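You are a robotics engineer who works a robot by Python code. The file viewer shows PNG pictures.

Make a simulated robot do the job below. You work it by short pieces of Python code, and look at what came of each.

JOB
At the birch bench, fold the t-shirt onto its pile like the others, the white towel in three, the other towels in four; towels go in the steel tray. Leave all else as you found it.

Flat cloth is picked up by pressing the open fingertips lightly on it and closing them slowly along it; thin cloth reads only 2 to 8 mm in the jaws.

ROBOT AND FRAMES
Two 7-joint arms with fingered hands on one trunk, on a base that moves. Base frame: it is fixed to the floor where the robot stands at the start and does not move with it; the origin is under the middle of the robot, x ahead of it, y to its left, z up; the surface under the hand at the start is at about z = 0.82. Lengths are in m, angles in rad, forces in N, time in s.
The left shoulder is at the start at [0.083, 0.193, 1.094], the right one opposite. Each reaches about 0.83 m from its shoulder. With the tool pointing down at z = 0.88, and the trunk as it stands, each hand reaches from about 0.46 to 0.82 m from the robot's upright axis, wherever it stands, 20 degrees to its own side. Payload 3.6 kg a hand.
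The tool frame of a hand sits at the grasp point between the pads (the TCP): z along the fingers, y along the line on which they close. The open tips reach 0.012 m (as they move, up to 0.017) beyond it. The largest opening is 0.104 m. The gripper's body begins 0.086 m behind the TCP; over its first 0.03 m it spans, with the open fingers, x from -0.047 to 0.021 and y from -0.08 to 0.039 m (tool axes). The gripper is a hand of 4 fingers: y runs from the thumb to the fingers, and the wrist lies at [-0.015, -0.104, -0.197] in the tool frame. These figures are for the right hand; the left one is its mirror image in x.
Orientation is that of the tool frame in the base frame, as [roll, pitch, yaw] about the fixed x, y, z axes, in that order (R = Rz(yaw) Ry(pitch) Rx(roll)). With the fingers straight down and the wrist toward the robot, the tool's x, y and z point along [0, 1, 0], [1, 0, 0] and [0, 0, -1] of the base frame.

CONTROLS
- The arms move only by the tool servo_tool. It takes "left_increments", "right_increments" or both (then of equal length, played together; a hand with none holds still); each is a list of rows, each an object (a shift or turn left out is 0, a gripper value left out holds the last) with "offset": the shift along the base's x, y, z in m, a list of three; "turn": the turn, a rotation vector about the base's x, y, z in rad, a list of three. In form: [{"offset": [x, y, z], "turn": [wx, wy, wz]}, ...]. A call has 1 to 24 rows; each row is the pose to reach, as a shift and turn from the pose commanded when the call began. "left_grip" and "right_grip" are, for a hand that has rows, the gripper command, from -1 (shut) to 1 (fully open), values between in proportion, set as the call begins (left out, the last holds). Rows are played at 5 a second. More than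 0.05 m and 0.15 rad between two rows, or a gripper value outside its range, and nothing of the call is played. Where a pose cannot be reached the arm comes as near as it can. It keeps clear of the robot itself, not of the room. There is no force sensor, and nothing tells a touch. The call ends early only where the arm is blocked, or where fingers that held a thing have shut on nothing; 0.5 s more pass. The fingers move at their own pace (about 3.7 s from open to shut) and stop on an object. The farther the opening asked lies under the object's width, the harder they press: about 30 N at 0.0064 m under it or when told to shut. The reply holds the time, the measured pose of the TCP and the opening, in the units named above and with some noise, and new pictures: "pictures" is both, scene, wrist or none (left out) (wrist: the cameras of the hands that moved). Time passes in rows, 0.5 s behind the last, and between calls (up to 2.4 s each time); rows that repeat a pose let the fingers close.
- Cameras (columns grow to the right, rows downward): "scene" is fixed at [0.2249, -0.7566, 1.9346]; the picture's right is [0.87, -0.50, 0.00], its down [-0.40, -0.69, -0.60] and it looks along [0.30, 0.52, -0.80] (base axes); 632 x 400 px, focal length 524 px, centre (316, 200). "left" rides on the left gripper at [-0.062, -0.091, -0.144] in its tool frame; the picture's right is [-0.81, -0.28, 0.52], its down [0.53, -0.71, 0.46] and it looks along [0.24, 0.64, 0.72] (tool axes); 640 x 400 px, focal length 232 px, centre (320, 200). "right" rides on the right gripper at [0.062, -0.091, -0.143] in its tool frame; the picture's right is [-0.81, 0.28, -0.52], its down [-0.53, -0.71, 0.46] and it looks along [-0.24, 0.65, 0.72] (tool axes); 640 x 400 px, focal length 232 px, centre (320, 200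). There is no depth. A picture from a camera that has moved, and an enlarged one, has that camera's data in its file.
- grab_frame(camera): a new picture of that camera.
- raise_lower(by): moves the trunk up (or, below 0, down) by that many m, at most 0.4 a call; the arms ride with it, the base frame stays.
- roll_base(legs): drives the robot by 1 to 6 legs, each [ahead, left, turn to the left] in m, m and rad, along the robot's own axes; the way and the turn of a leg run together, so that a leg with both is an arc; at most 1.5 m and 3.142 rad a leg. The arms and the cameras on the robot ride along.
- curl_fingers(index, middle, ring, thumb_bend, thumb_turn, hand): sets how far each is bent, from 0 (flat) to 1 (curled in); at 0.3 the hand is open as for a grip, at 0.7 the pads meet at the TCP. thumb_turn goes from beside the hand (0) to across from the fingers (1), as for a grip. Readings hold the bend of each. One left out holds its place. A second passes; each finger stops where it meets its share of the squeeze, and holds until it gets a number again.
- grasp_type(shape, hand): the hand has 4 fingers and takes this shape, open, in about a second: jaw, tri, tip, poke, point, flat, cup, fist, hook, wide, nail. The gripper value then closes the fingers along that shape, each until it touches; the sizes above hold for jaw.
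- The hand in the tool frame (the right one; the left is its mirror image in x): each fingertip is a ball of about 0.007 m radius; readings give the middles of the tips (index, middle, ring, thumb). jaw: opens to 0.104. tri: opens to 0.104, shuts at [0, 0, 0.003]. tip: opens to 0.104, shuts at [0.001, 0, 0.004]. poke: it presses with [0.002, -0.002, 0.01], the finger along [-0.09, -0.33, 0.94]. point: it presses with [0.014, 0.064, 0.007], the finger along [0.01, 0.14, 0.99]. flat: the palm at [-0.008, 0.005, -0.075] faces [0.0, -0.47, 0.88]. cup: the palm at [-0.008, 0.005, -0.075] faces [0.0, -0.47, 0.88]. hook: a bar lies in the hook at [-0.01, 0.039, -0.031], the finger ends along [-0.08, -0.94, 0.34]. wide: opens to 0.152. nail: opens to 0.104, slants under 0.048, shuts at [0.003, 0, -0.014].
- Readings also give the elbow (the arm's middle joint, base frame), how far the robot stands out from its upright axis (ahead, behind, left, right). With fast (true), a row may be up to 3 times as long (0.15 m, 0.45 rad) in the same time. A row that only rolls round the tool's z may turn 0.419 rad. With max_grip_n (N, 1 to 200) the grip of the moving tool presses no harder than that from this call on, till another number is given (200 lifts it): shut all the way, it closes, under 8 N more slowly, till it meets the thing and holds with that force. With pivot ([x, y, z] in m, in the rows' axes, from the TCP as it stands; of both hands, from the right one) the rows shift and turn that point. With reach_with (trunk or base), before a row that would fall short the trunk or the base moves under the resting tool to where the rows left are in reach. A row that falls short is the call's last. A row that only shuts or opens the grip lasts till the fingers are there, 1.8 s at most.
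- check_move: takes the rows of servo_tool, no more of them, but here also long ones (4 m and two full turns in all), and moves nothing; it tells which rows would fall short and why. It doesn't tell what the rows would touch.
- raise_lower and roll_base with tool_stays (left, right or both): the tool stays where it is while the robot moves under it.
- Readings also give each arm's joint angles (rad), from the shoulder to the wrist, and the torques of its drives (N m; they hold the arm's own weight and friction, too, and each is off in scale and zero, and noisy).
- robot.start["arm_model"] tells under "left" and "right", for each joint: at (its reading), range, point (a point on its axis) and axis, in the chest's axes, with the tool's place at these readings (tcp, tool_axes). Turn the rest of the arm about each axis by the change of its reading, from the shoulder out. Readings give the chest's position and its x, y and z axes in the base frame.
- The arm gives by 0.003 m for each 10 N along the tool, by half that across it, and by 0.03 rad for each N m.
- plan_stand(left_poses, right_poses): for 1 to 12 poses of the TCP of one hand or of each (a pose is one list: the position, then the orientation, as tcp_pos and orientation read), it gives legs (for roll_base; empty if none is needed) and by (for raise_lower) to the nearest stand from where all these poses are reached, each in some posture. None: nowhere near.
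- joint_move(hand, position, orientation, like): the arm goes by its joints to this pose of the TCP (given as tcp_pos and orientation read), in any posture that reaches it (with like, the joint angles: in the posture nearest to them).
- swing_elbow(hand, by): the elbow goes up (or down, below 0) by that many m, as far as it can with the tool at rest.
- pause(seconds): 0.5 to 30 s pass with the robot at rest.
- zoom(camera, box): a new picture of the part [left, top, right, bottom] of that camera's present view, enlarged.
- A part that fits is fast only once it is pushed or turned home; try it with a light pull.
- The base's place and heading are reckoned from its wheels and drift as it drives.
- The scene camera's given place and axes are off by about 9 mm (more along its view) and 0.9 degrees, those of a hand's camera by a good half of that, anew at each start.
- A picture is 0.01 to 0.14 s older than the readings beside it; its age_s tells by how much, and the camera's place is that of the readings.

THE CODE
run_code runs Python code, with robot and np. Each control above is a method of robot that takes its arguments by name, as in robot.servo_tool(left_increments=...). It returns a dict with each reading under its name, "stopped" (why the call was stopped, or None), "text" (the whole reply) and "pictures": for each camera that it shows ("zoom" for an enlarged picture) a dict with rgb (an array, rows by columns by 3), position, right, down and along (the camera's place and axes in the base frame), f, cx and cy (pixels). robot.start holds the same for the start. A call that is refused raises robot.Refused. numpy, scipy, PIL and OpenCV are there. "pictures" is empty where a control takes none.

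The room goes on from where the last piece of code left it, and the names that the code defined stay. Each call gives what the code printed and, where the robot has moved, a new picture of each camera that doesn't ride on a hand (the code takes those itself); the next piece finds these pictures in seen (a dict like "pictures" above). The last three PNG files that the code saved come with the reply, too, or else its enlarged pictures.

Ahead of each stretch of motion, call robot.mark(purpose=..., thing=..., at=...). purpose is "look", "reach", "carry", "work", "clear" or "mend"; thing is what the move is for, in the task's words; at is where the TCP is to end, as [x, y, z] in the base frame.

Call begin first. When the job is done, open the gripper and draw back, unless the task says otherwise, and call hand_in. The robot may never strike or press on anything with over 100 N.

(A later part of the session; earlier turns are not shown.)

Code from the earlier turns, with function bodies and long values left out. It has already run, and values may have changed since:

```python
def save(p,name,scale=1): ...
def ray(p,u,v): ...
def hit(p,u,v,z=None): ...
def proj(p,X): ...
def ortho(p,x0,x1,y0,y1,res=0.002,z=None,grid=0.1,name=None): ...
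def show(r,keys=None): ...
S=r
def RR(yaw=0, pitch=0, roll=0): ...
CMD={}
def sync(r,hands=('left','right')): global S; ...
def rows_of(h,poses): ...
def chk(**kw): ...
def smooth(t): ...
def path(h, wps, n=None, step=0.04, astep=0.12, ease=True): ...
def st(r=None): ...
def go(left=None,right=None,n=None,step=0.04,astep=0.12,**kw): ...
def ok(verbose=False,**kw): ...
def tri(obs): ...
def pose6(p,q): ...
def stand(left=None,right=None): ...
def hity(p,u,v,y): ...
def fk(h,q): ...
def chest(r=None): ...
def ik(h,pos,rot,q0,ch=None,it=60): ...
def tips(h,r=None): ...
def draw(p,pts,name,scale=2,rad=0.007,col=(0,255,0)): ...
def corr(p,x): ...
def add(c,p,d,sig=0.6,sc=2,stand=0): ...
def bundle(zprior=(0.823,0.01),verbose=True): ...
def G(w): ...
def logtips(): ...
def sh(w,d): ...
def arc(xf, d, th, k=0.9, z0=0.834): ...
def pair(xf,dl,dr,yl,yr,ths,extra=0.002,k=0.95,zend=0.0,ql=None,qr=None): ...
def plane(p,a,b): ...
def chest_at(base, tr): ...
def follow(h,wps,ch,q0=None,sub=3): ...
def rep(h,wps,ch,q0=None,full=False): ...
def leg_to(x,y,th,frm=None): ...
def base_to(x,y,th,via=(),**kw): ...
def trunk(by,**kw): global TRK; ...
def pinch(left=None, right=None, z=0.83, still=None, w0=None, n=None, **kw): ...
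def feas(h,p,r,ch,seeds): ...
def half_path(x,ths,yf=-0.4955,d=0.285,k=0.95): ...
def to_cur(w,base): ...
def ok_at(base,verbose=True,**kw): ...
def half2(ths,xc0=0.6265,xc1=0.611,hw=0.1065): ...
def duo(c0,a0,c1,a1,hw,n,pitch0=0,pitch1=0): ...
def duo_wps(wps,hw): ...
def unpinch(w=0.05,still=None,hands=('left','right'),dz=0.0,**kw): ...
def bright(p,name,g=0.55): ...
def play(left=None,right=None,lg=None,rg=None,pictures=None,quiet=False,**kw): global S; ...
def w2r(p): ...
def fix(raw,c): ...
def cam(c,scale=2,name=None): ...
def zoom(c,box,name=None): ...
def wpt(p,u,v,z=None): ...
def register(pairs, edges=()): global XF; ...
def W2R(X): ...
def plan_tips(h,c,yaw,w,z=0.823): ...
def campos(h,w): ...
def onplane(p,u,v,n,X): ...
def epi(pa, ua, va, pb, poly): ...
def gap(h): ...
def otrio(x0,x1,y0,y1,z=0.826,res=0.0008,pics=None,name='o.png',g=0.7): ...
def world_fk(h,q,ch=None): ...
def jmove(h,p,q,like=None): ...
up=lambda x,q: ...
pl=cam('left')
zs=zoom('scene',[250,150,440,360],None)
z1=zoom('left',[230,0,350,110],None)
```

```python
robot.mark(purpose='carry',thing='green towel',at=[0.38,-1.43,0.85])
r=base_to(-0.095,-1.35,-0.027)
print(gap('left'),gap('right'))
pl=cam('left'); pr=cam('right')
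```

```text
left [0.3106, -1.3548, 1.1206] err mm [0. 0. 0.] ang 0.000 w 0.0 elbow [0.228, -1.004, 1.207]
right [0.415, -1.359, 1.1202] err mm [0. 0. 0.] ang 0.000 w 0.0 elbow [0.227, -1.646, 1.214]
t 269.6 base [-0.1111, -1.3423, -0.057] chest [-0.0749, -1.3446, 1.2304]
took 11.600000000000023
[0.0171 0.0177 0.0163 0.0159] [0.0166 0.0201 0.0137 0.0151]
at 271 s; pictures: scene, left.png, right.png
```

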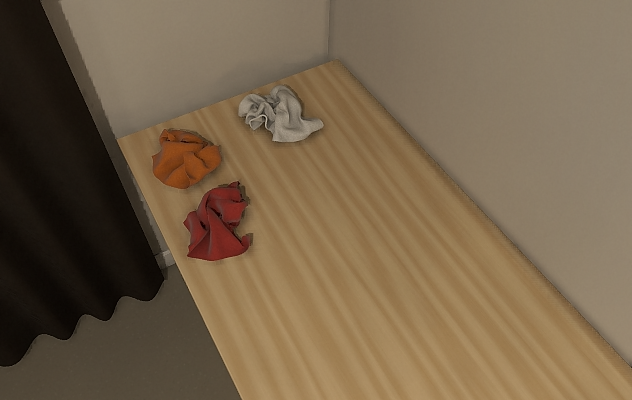

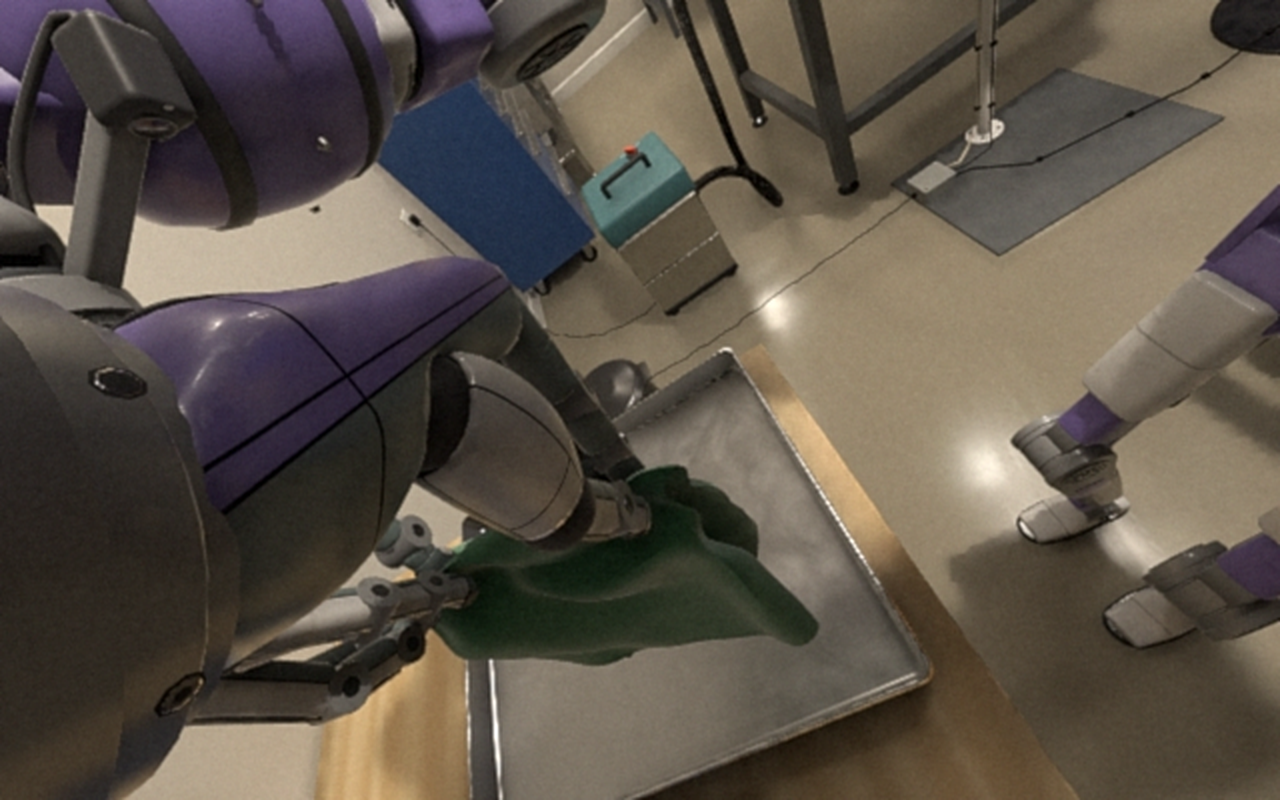

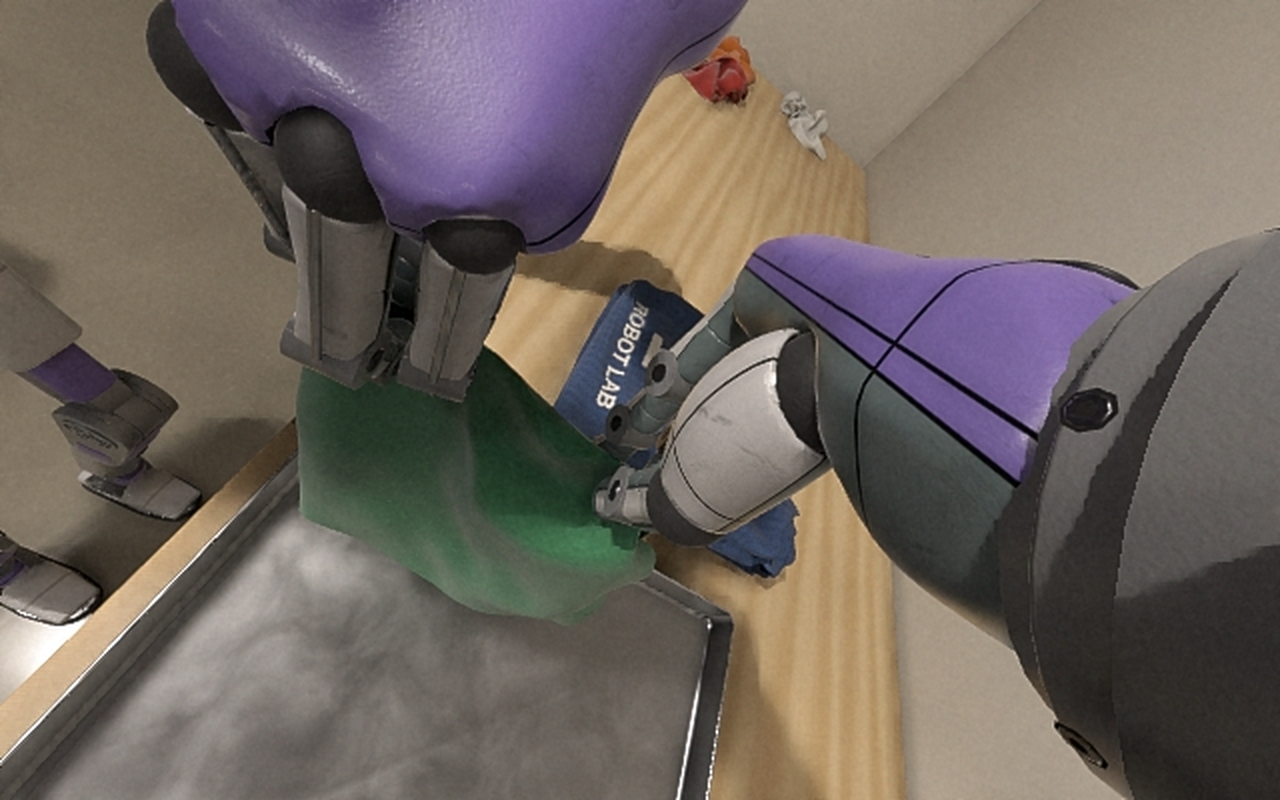

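```python
otrio(0.18,0.75,-1.68,-1.18,z=0.824,pics=[pl,pr],g=1.0)
for nm,p,pts in[('L',pl,[(733,372),(910,672),(492,662),(502,798),(850,690),(660,785)]),('R',pr,[(710,625),(678,798),(298,492),(45,798)])]:
    print(nm,[np.round(hit(p,u/2,v/2,0.824),3)[:2] for u,v in pts])
for z in(0.86,0.865,0.87):
    print(z,[np.round(hit(pl,u/2,v/2,z),3)[:2] for u,v in[(725,348),(930,680),(468,662),(472,798),(635,798)]],[np.round(hit(pr,u/2,v/2,z),3)[:2] for u,v in[(732,617),(710,798),(298,455),(0,768)]])
for z in(0.96,0.975,0.99):
    print(z,'left half',[np.round(hit(pl,u/2,v/2,z),3)[:2] for u,v in[(812,638),(635,660)]],'right half',[np.round(hit(pr,u/2,v/2,z),3)[:2] for u,v in[(302,515),(570,623)]])
ZR0=zoom('scene',[170,170,270,270],None); ZO0=zoom('scene',[140,115,235,200],None); ZW0=zoom('scene',[230,70,335,155],None)
```

```text
L [array([ 0.26 , -1.598]), array([ 0.277, -1.277]), array([ 0.668, -1.448]), array([ 0.673, -1.325]), array([ 0.322, -1.283]), array([ 0.501, -1.281])]
R [array([ 0.677, -1.296]), array([ 0.67 , -1.444]), array([ 0.272, -1.339]), array([ 0.27 , -1.527])]
0.86 [array([ 0.252, -1.604]), array([ 0.267, -1.267]), array([ 0.667, -1.447]), array([ 0.674, -1.33 ]), array([ 0.505, -1.278])] [array([ 0.676, -1.291]), array([ 0.676, -1.437]), array([ 0.263, -1.325]), array([ 0.253, -1.514])]
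0.865 [array([ 0.252, -1.6  ]), array([ 0.267, -1.267]), array([ 0.662, -1.444]), array([ 0.669, -1.329]), array([ 0.502, -1.278])] [array([ 0.672, -1.293]), array([ 0.672, -1.437]), array([ 0.264, -1.326]), array([ 0.255, -1.513])]
0.87 [array([ 0.252, -1.595]), array([ 0.266, -1.267]), array([ 0.657, -1.442]), array([ 0.664, -1.329]), array([ 0.499, -1.278])] [array([ 0.668, -1.295]), array([ 0.668, -1.437]), array([ 0.265, -1.328]), array([ 0.256, -1.512])]
0.96 left half [array([ 0.305, -1.303]), array([ 0.416, -1.338])] right half [array([ 0.307, -1.382]), array([ 0.471, -1.379])]
0.975 left half [array([ 0.302, -1.301]), array([ 0.408, -1.334])] right half [array([ 0.309, -1.385]), array([ 0.465, -1.382])]
0.99 left half [array([ 0.299, -1.298]), array([ 0.4 , -1.33])] right half [array([ 0.312, -1.388]), array([ 0.459, -1.386])]
at 272 s; pictures: o.png
```

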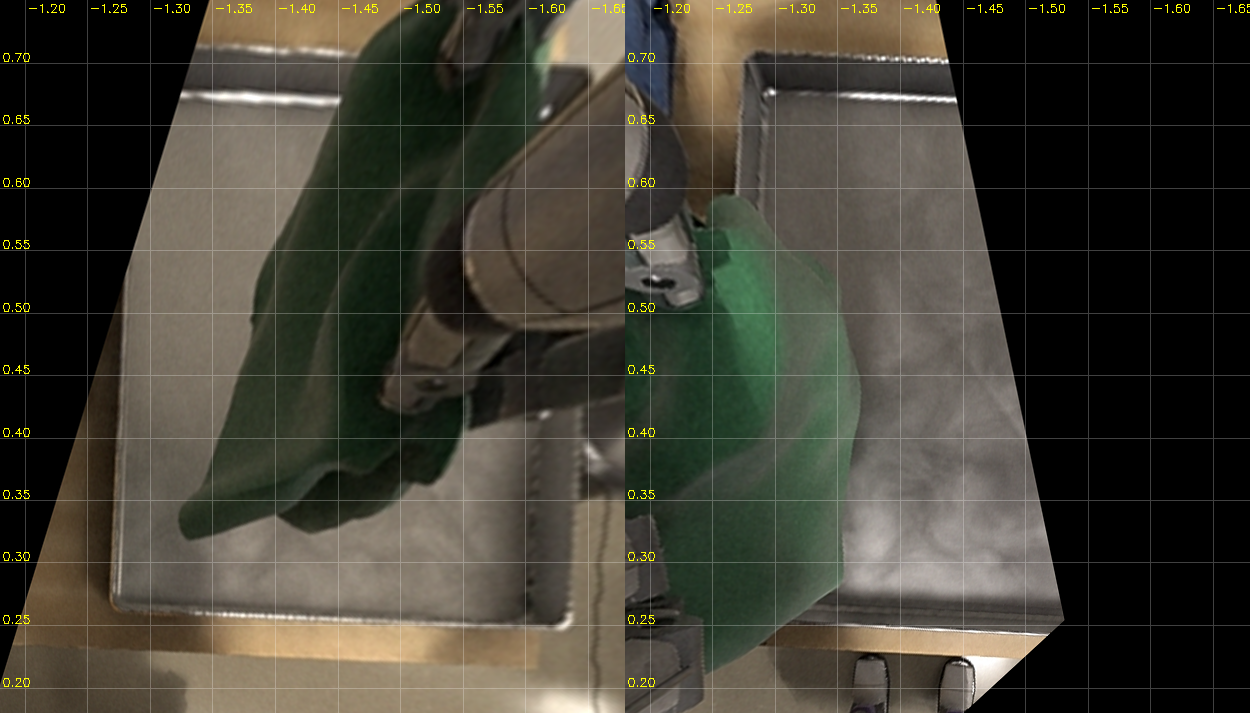

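```python
TO=np.array([0.273,-1.273]); TH=-0.05
def T2R(a,b,z): return np.array([TO[0]+a*np.cos(TH)+b*np.sin(TH),TO[1]+a*np.sin(TH)-b*np.cos(TH),z])
def R2T(X):
    d=np.array(X[:2])-TO; return np.round([d[0]*np.cos(TH)+d[1]*np.sin(TH),d[0]*np.sin(TH)-d[1]*np.cos(TH)],3)
print(R2T(CMD['left'][0]),R2T(CMD['right'][0]))
qL=RR(-90+np.degrees(TH)); qR=RR(90+np.degrees(TH))
W=[(0.015,1.03),(0.008,0.985),(0.025,0.960),(0.192,0.852)]
L=path('left',[(T2R(0.043,b,z),qL) for b,z in W],14); R=path('right',[(T2R(0.148,b,z),qR) for b,z in W],14)
if ok(True,left=L,right=R):
    r=play(left=L,right=R)
    print(gap('left'),gap('right'))
    pl=cam('left'); pr=cam('right')
```

```text
[0.042 0.08 ] [0.146 0.079]
left [0.3069, -1.4659, 0.8525] err mm [0.5 1.  0.5] ang 0.003 w 0.0 elbow [0.218, -1.095, 1.065]
right [0.4105, -1.4723, 0.8521] err mm [-0.7 -0.1  0.1] ang 0.002 w 0.0 elbow [0.162, -1.703, 1.088]
t 275.2 base [-0.1112, -1.3423, -0.057] chest [-0.0753, -1.3444, 1.2308]
[0.0171 0.0177 0.0163 0.0159] [0.0174 0.0201 0.0152 0.0151]
at 276 s; pictures: scene, left.png, right.png
```

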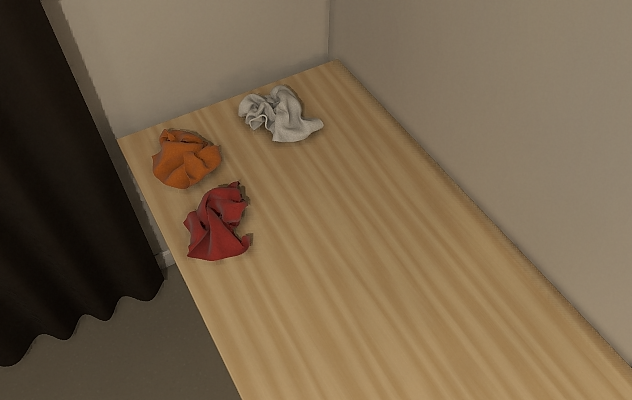

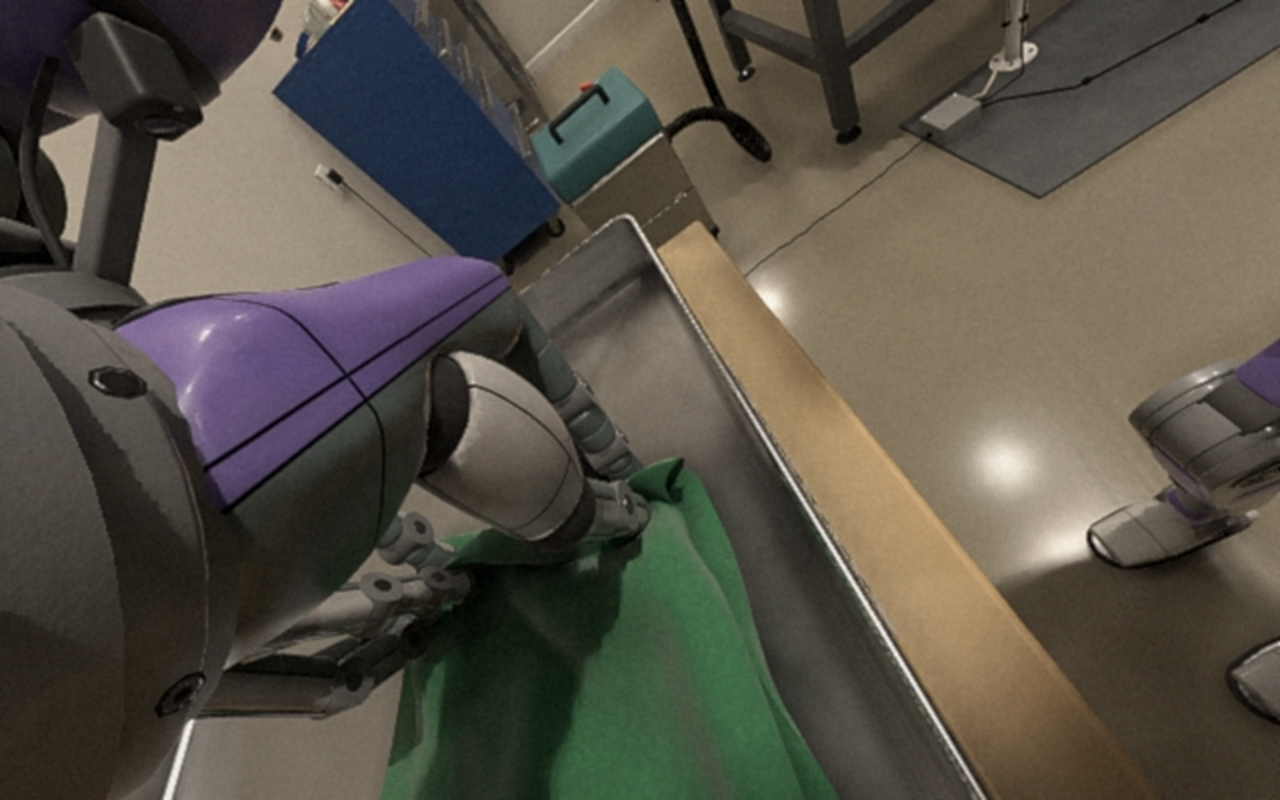

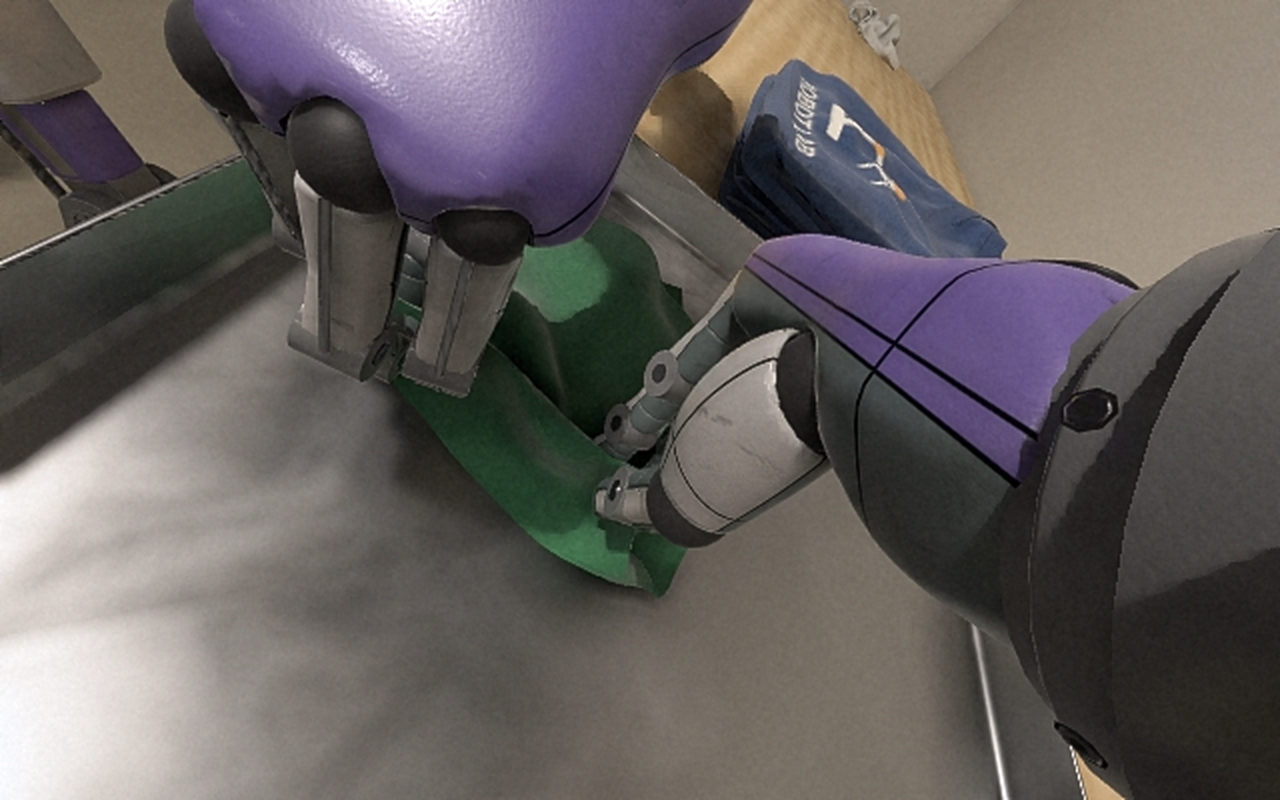

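```python
for u,v in[(400,390),(470,480),(540,548),(600,578),(660,595),(685,550)]: print('nose',R2T(hit(pr,u/2,v/2,0.832)))
for u,v in[(610,222),(655,255),(682,290),(690,325)]: print('end',R2T(hit(pr,u/2,v/2,0.828)))
for u,v in[(682,460),(730,540),(770,670),(835,795),(405,670),(385,795)]: print('L',R2T(hit(pl,u/2,v/2,0.828)))
z1=zoom('right',[180,90,380,310],None); bright(z1,'z1.png',0.6)
z2=zoom('left',[170,210,450,400],None); bright(z2,'z2.png',0.6)
```

```text
nose [0.063 0.201]
nose [0.1   0.217]
nose [0.132 0.226]
nose [0.157 0.225]
nose [0.183 0.22 ]
nose [0.189 0.199]
end [0.089 0.036]
end [0.122 0.035]
end [0.147 0.047]
end [0.159 0.07 ]
L [0.027 0.199]
L [0.022 0.159]
L [0.027 0.117]
L [0.024 0.085]
L [0.197 0.179]
L [0.206 0.133]
at 279 s; pictures: z1.png, z2.png
```

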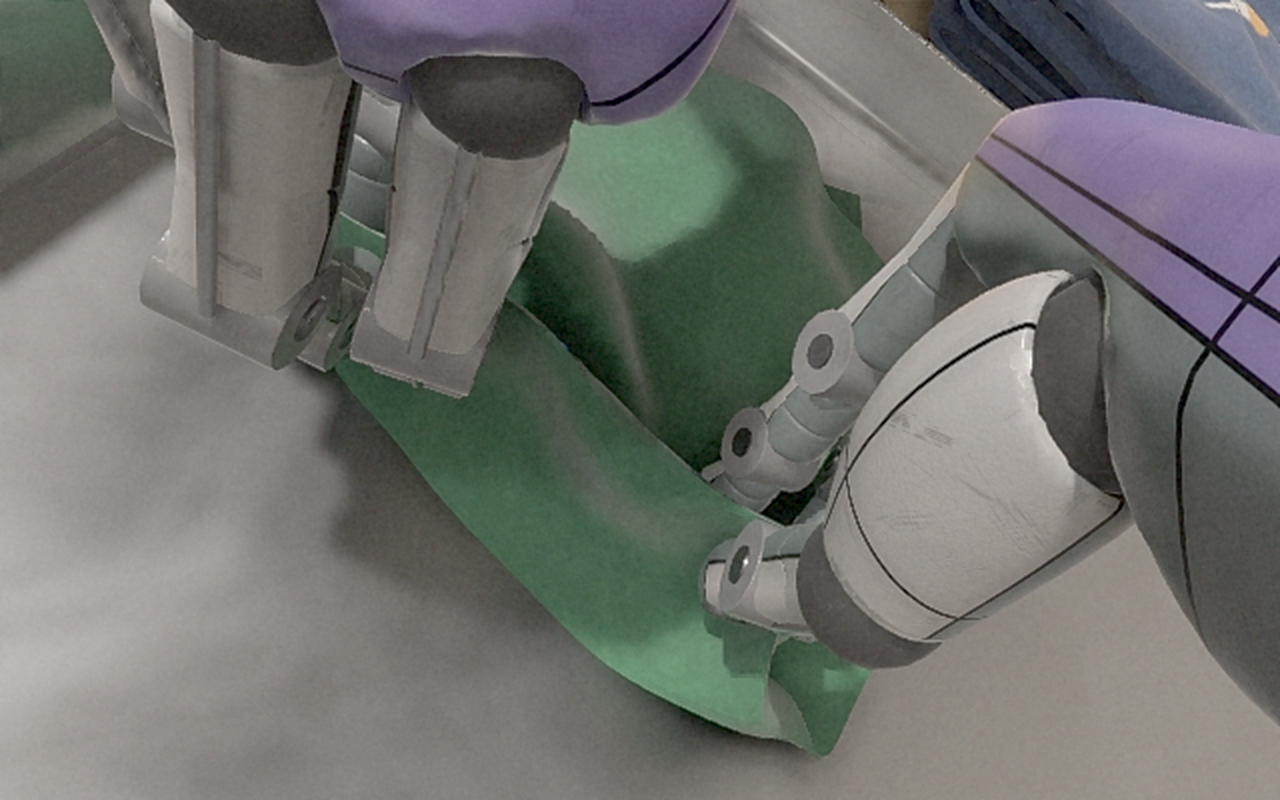

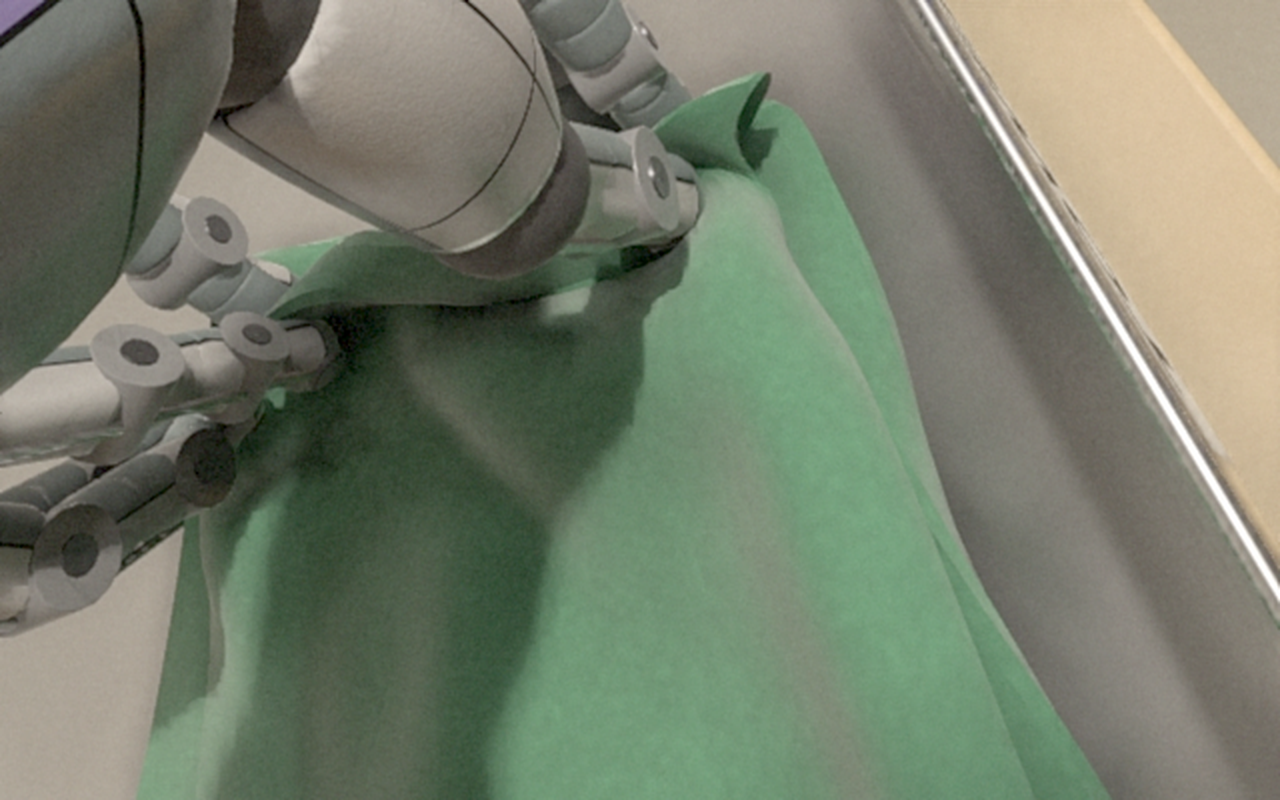

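```python
W=[(0.228,0.850)]
L=path('left',[(T2R(0.043,b-0.008,z),qL) for b,z in W],4); R=path('right',[(T2R(0.148,b,z),qR) for b,z in W],4)
if ok(True,left=L,right=R):
    r=play(left=L,right=R)
    print(gap('left'),gap('right'))
    pl=cam('left',0); pr=cam('right',0)
    z1=zoom('right',[180,90,380,310],None); bright(z1,'z1.png',0.6)
    z2=zoom('left',[170,210,450,400],None); bright(z2,'z2.png',0.6)
```

```text
left [0.3054, -1.4942, 0.8506] err mm [0.4 0.7 0.6] ang 0.006 w 0.0 elbow [0.221, -1.121, 1.063]
right [0.4079, -1.5072, 0.8498] err mm [-1.5  0.9 -0.2] ang 0.004 w 0.0 elbow [0.153, -1.719, 1.092]
t 279.9 base [-0.1112, -1.3423, -0.057] chest [-0.0751, -1.3442, 1.2301]
[0.0171 0.0177 0.0163 0.0159] [0.0179 0.0204 0.0152 0.0154]
at 280 s; pictures: scene, z1.png, z2.png
```

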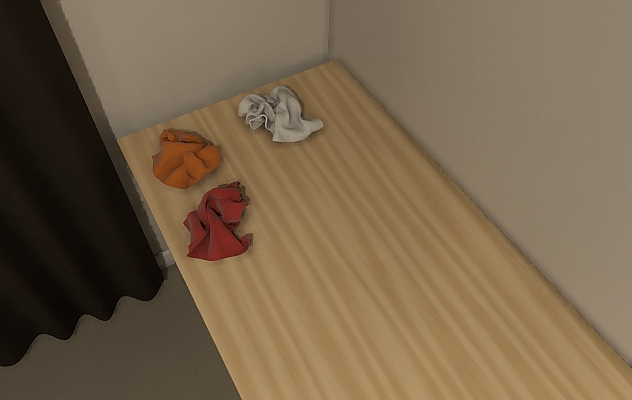

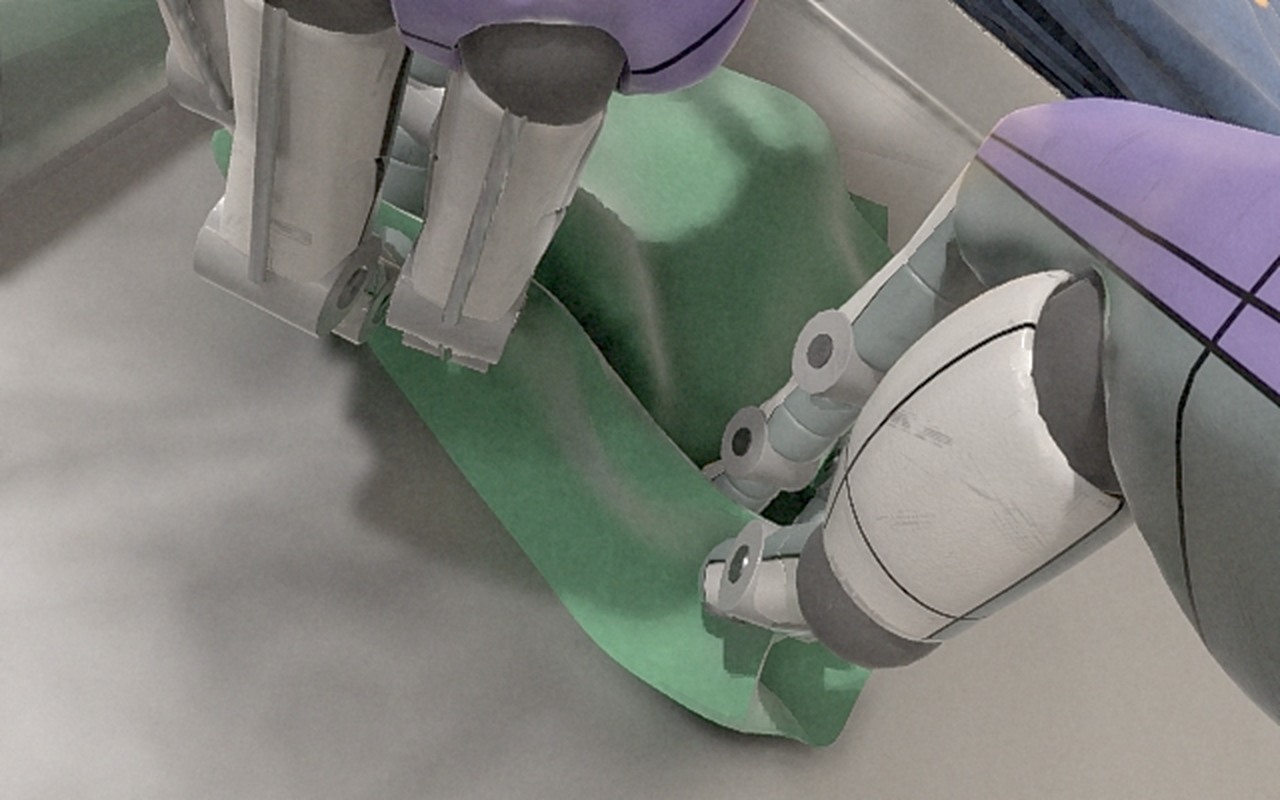

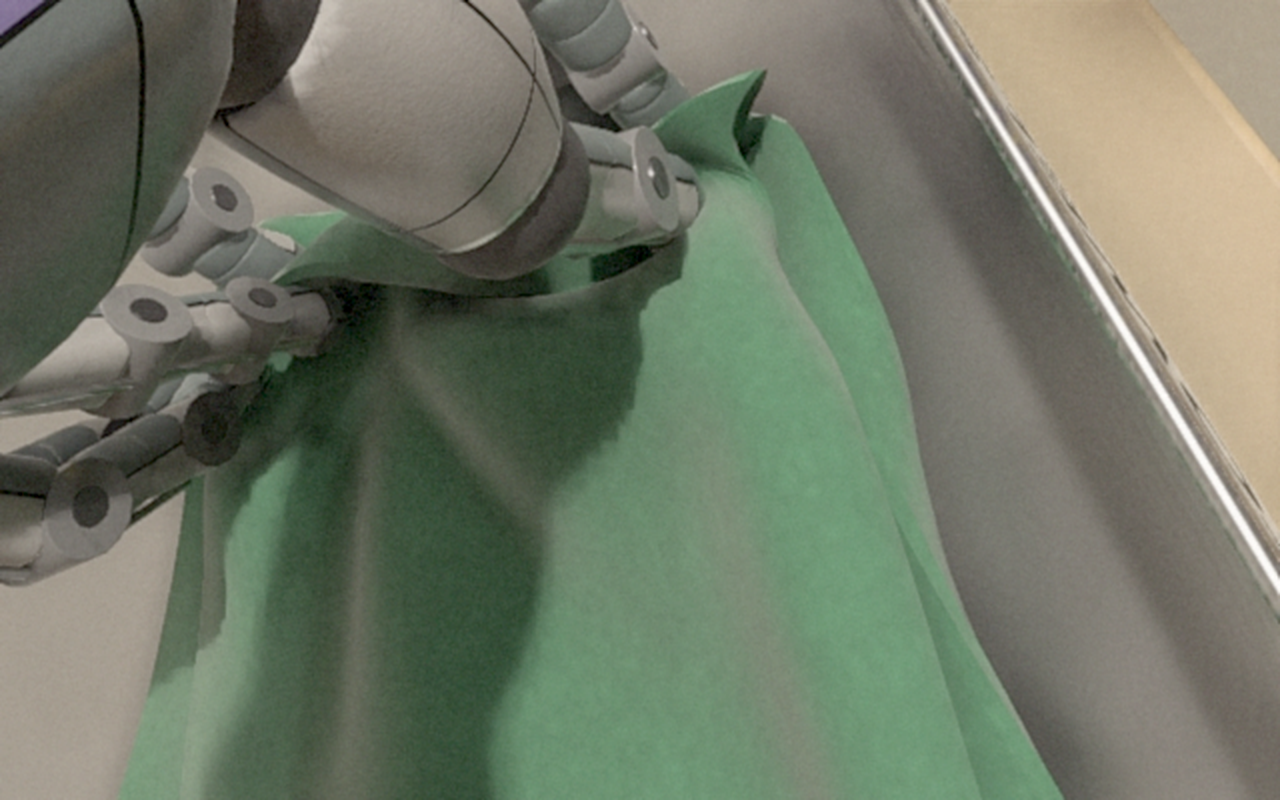

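```python
W=[(0.265,0.94),(0.33,1.03),(0.40,1.02),(0.40,0.955),(0.33,0.925),(0.25,0.882),(0.155,0.852)]
Lw=[(T2R(0.043,b,z),qL) for b,z in W]; Rw=[(T2R(0.148,b,z),qR) for b,z in W]
L=path('left',Lw,22); R=path('right',Rw,22)
print(ok(True,left=L,right=R))
print(rep('left',Lw,chest(),full=True)); print(rep('right',Rw,chest(),full=True))
```

```text
True
    [ 0.3  -1.54  0.94] 0.000 [ 1.56  0.12 -1.33  1.53  1.31 -1.1  -0.26] [ 0.24 -1.16  1.1 ]
    [ 0.3  -1.6   1.03] 0.000 [ 1.74 -0.1  -1.26  1.35  1.38 -1.2  -0.2 ] [ 0.25 -1.23  1.16]
    [ 0.3  -1.67  1.02] 0.000 [ 1.76 -0.35 -1.27  1.01  1.38 -1.15 -0.3 ] [ 0.23 -1.3   1.17]
    [ 0.3  -1.67  0.96] 0.000 [ 1.65 -0.35 -1.34  0.97  1.34 -1.05 -0.36] [ 0.22 -1.3   1.14]
    [ 0.3  -1.6   0.92] 0.000 [ 1.57 -0.09 -1.38  1.29  1.3  -1.04 -0.29] [ 0.24 -1.22  1.11]
    [ 0.3  -1.52  0.88] 0.000 [ 1.48  0.16 -1.4   1.5   1.28 -1.   -0.34] [ 0.23 -1.15  1.08]
    [ 0.31 -1.43  0.85] 0.000 [ 1.41  0.43 -1.39  1.66  1.34 -0.96 -0.47] [ 0.21 -1.06  1.07]
ok ok ok ok ok ok ok
    [ 0.41 -1.55  0.94] 0.000 [ 1.54  0.78 -1.13  1.35  1.83 -1.32 -1.13] [ 0.15 -1.75  1.13]
    [ 0.4  -1.61  1.03] 0.000 [ 1.69  0.88 -1.07  1.3   1.92 -1.54 -1.16] [ 0.14 -1.77  1.17]
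    [ 0.4  -1.68  1.02] 0.000 [ 1.68  0.92 -1.06  1.13  1.93 -1.63 -1.36] [ 0.12 -1.78  1.18]
    [ 0.4  -1.68  0.96] 0.000 [ 1.57  0.91 -1.08  1.1   1.92 -1.52 -1.45] [ 0.12 -1.78  1.15]
    [ 0.4  -1.61  0.92] 0.000 [ 1.51  0.85 -1.11  1.24  1.88 -1.38 -1.32] [ 0.13 -1.76  1.13]
    [ 0.41 -1.53  0.88] 0.000 [ 1.46  0.72 -1.17  1.29  1.79 -1.23 -1.2 ] [ 0.15 -1.73  1.11]
    [ 0.41 -1.44  0.85] 0.000 [ 1.44  0.53 -1.24  1.26  1.68 -1.11 -1.06] [ 0.18 -1.68  1.09]
ok ok ok ok ok ok ok
at 280 s; pictures: scene
```

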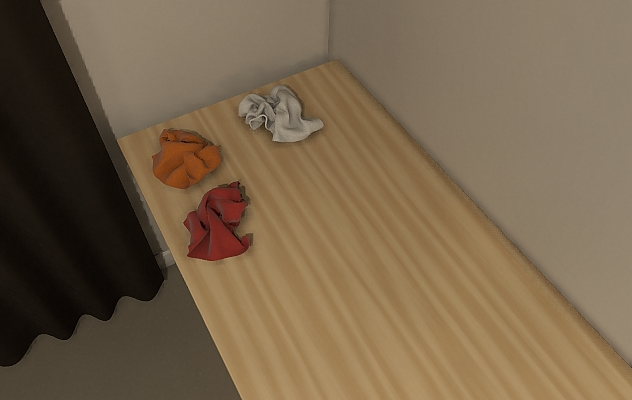

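```python
robot.mark(purpose='mend',thing='green towel',at=[0.36,-1.44,0.85])
L=path('left',Lw[:4],11); R=path('right',Rw[:4],11)
r=play(left=L,right=R)
print(gap('left'),gap('right'))
pl=cam('left'); pr=cam('right')
```

```text
left [0.2959, -1.6742, 0.9552] err mm [-0.1  0.4  0.2] ang 0.003 w 0.0 elbow [0.227, -1.296, 1.17]
right [0.3996, -1.6797, 0.9548] err mm [-1.2  0.2 -0.2] ang 0.001 w 0.0 elbow [0.12, -1.779, 1.15]
t 282.7 base [-0.1112, -1.3423, -0.057] chest [-0.0752, -1.3442, 1.2299]
[0.0171 0.0177 0.0163 0.0159] [0.0179 0.0204 0.0152 0.0154]
at 284 s; pictures: scene, left.png, right.png
```

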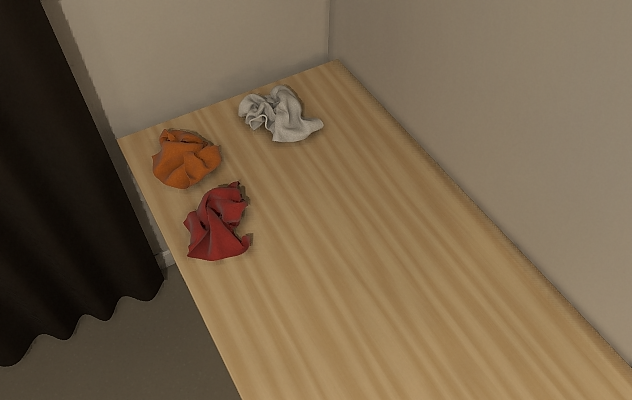

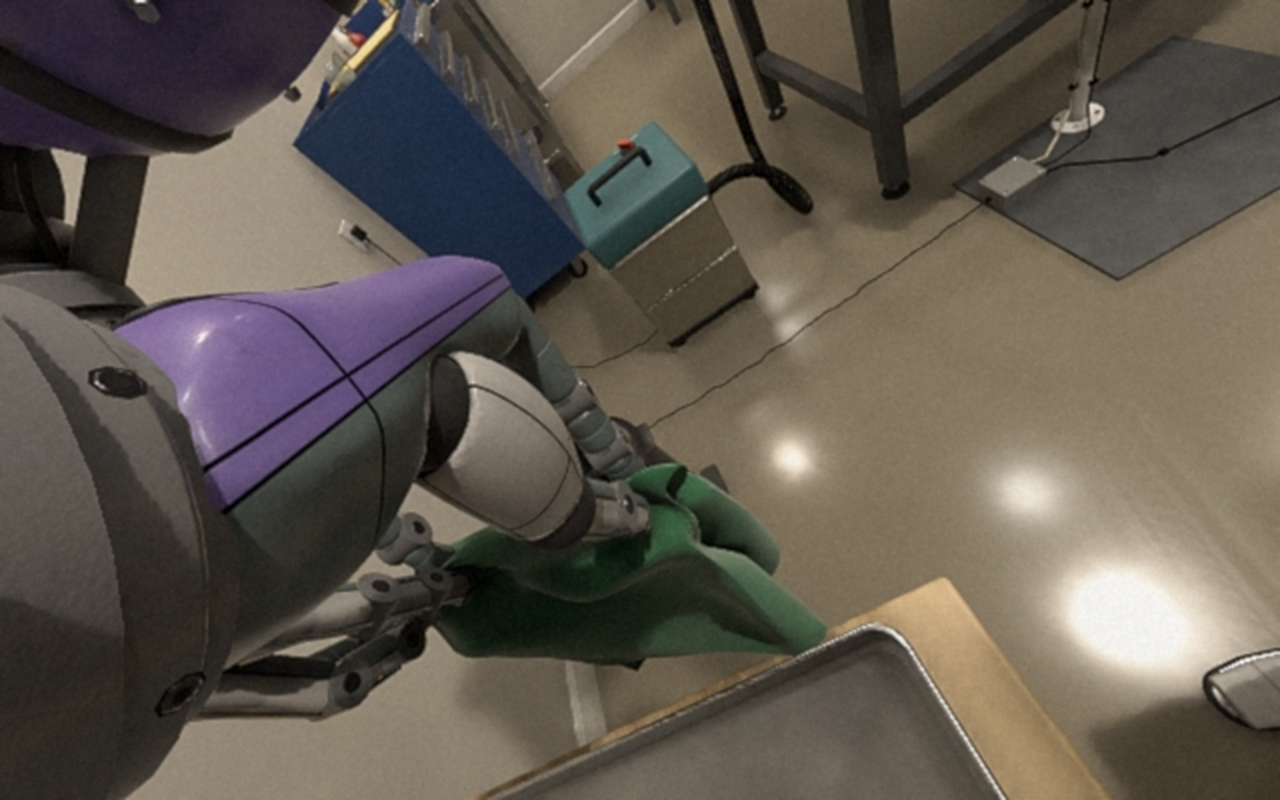

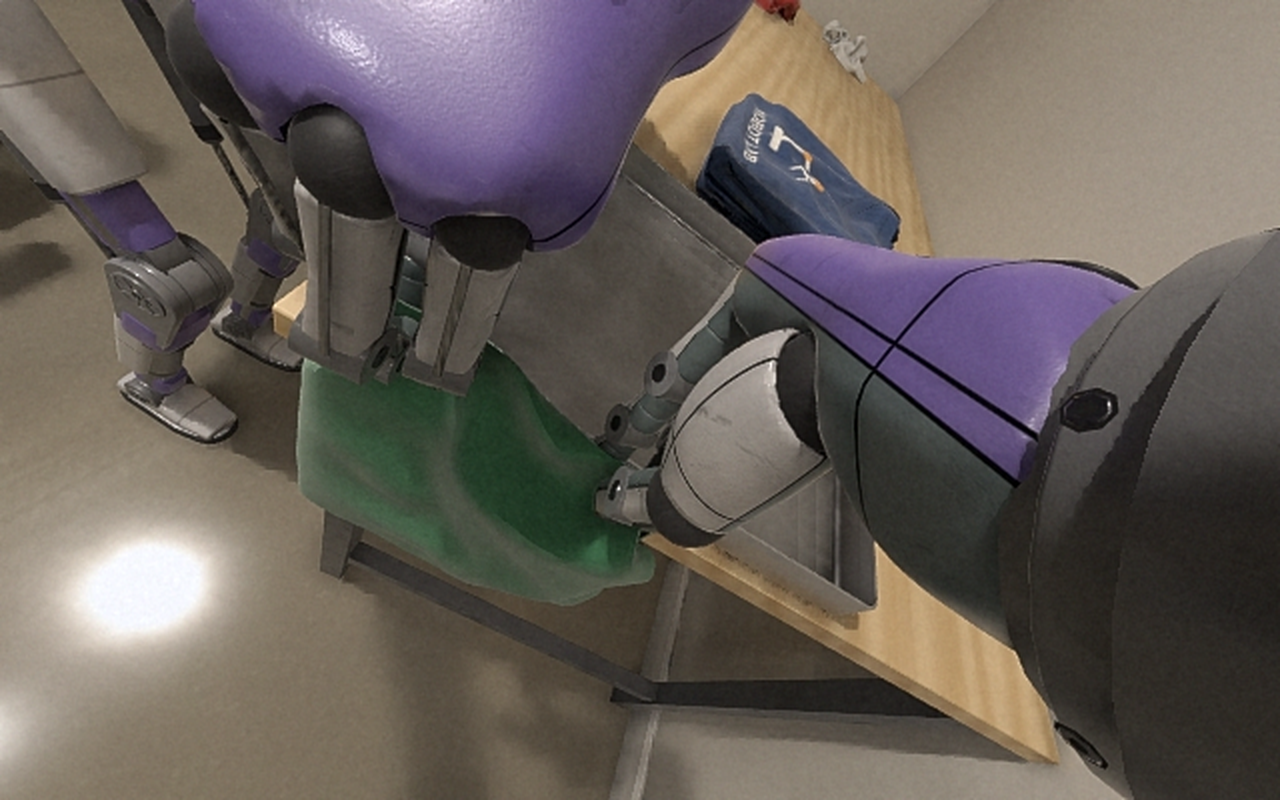

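```python
W=[(0.33,0.925),(0.25,0.885),(0.152,0.853)]
L=path('left',[(T2R(0.045,b,z),qL) for b,z in W],11); R=path('right',[(T2R(0.150,b,z),qR) for b,z in W],11)
if ok(True,left=L,right=R):
    r=play(left=L,right=R)
    print(gap('left'),gap('right'))
    pl=cam('left',0); pr=cam('right',0); bright(pl,'left.png',0.7); bright(pr,'right.png',0.7)
```

```text
left [0.3106, -1.4268, 0.854] err mm [0.3 0.3 1. ] ang 0.005 w 0.0 elbow [0.236, -1.059, 1.124]
right [0.415, -1.4306, 0.8533] err mm [-0.2  1.7  0.3] ang 0.002 w 0.0 elbow [0.177, -1.681, 1.088]
t 288.7 base [-0.1112, -1.3422, -0.057] chest [-0.0753, -1.3441, 1.2304]
[0.0171 0.0177 0.0163 0.0159] [0.0179 0.0204 0.0152 0.0154]
at 289 s; pictures: scene, left.png, right.png
```

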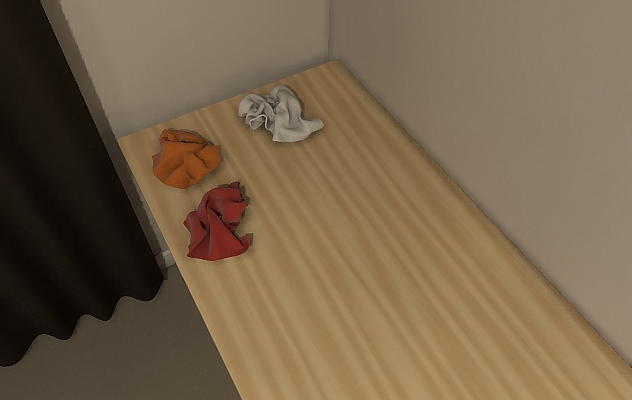

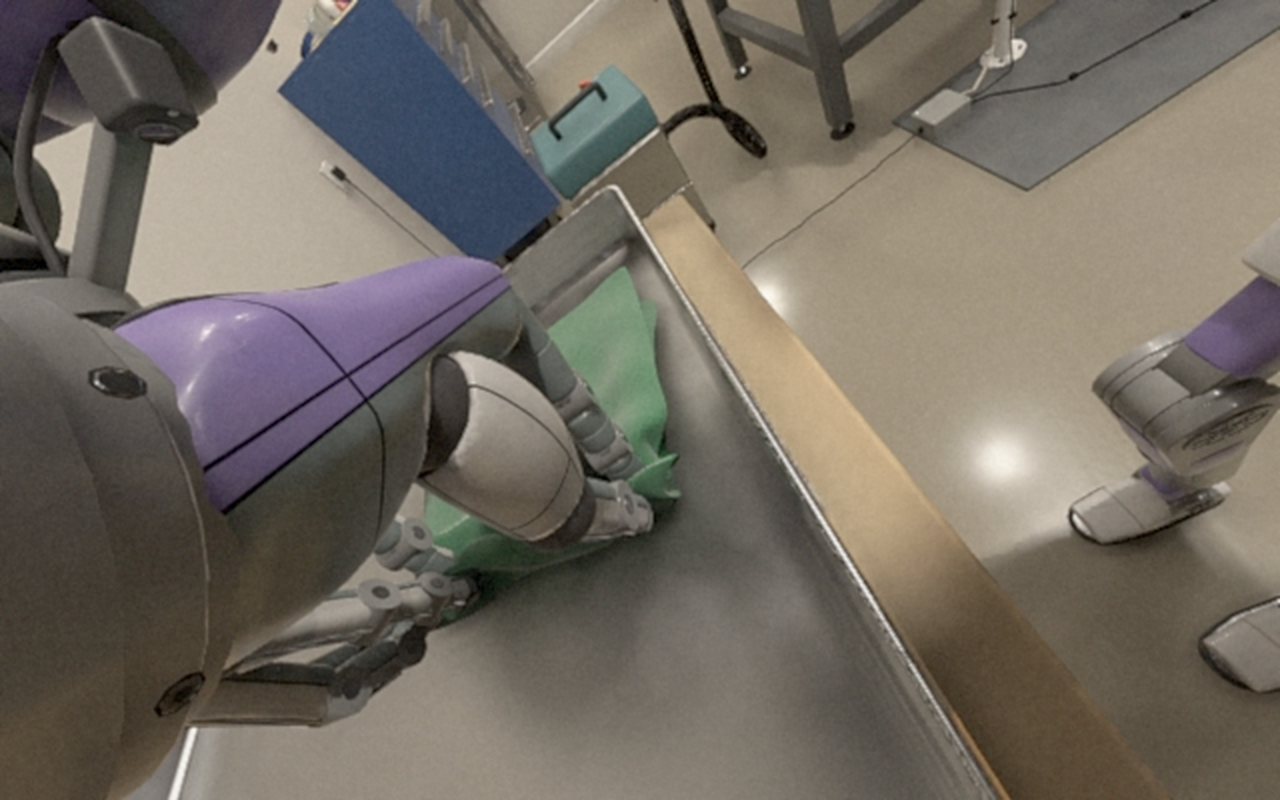

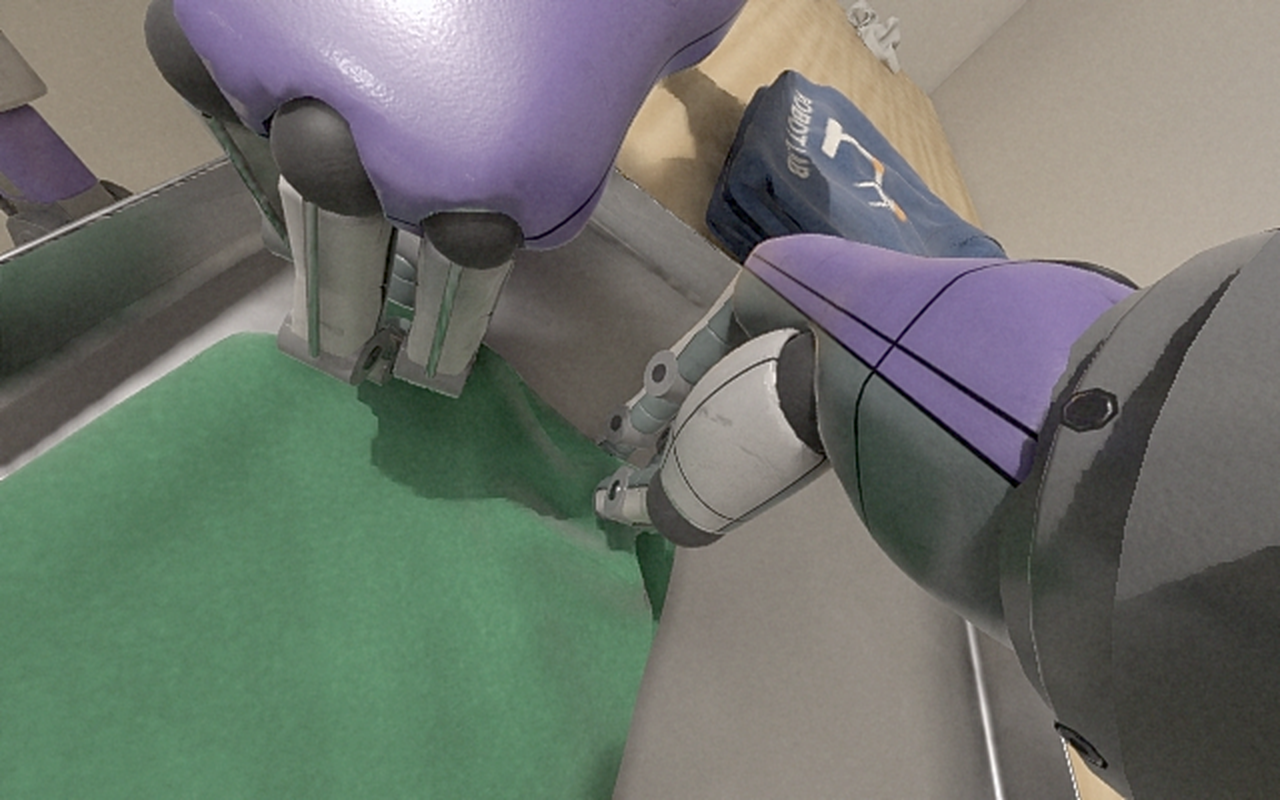

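```python
print(R2T(hit(pl,627/2,267/2,0.835)),R2T(hit(pl,655/2,303/2,0.828)))
s=[0.003,0.006,0.012,0.022,0.034,0.046,0.056,0.06,0.06,0.05]; zz=[0.85,0.848,0.847,0.847,0.847,0.847,0.852,0.88,0.92,0.96]
L=[(T2R(0.045,0.152-a,z),qL) for a,z in zip(s,zz)]; R=[(T2R(0.150,0.152-a,z),qR) for a,z in zip(s,zz)]
if ok(True,left=L,right=R):
    robot.mark(purpose='clear',thing='green towel',at=[0.36,-1.38,0.96])
    r=play(left=L,right=R,lg=G(0.035),rg=G(0.035))
    pl=cam('left',0); pr=cam('right',0); bright(pl,'left.png',0.7); bright(pr,'right.png',0.7)
```

```text
[0.011 0.29 ] [0.007 0.257]
left [0.3127, -1.377, 0.9605] err mm [-0.1  0.1  0.5] ang 0.003 w 0.0355 elbow [0.227, -1.005, 1.182]
right [0.4173, -1.3824, 0.9601] err mm [-0.4 -0.   0.1] ang 0.004 w 0.0355 elbow [0.203, -1.669, 1.133]
t 291.2 base [-0.1112, -1.3423, -0.057] chest [-0.0754, -1.3445, 1.2307]
at 291 s; pictures: scene, left.png, right.png
```

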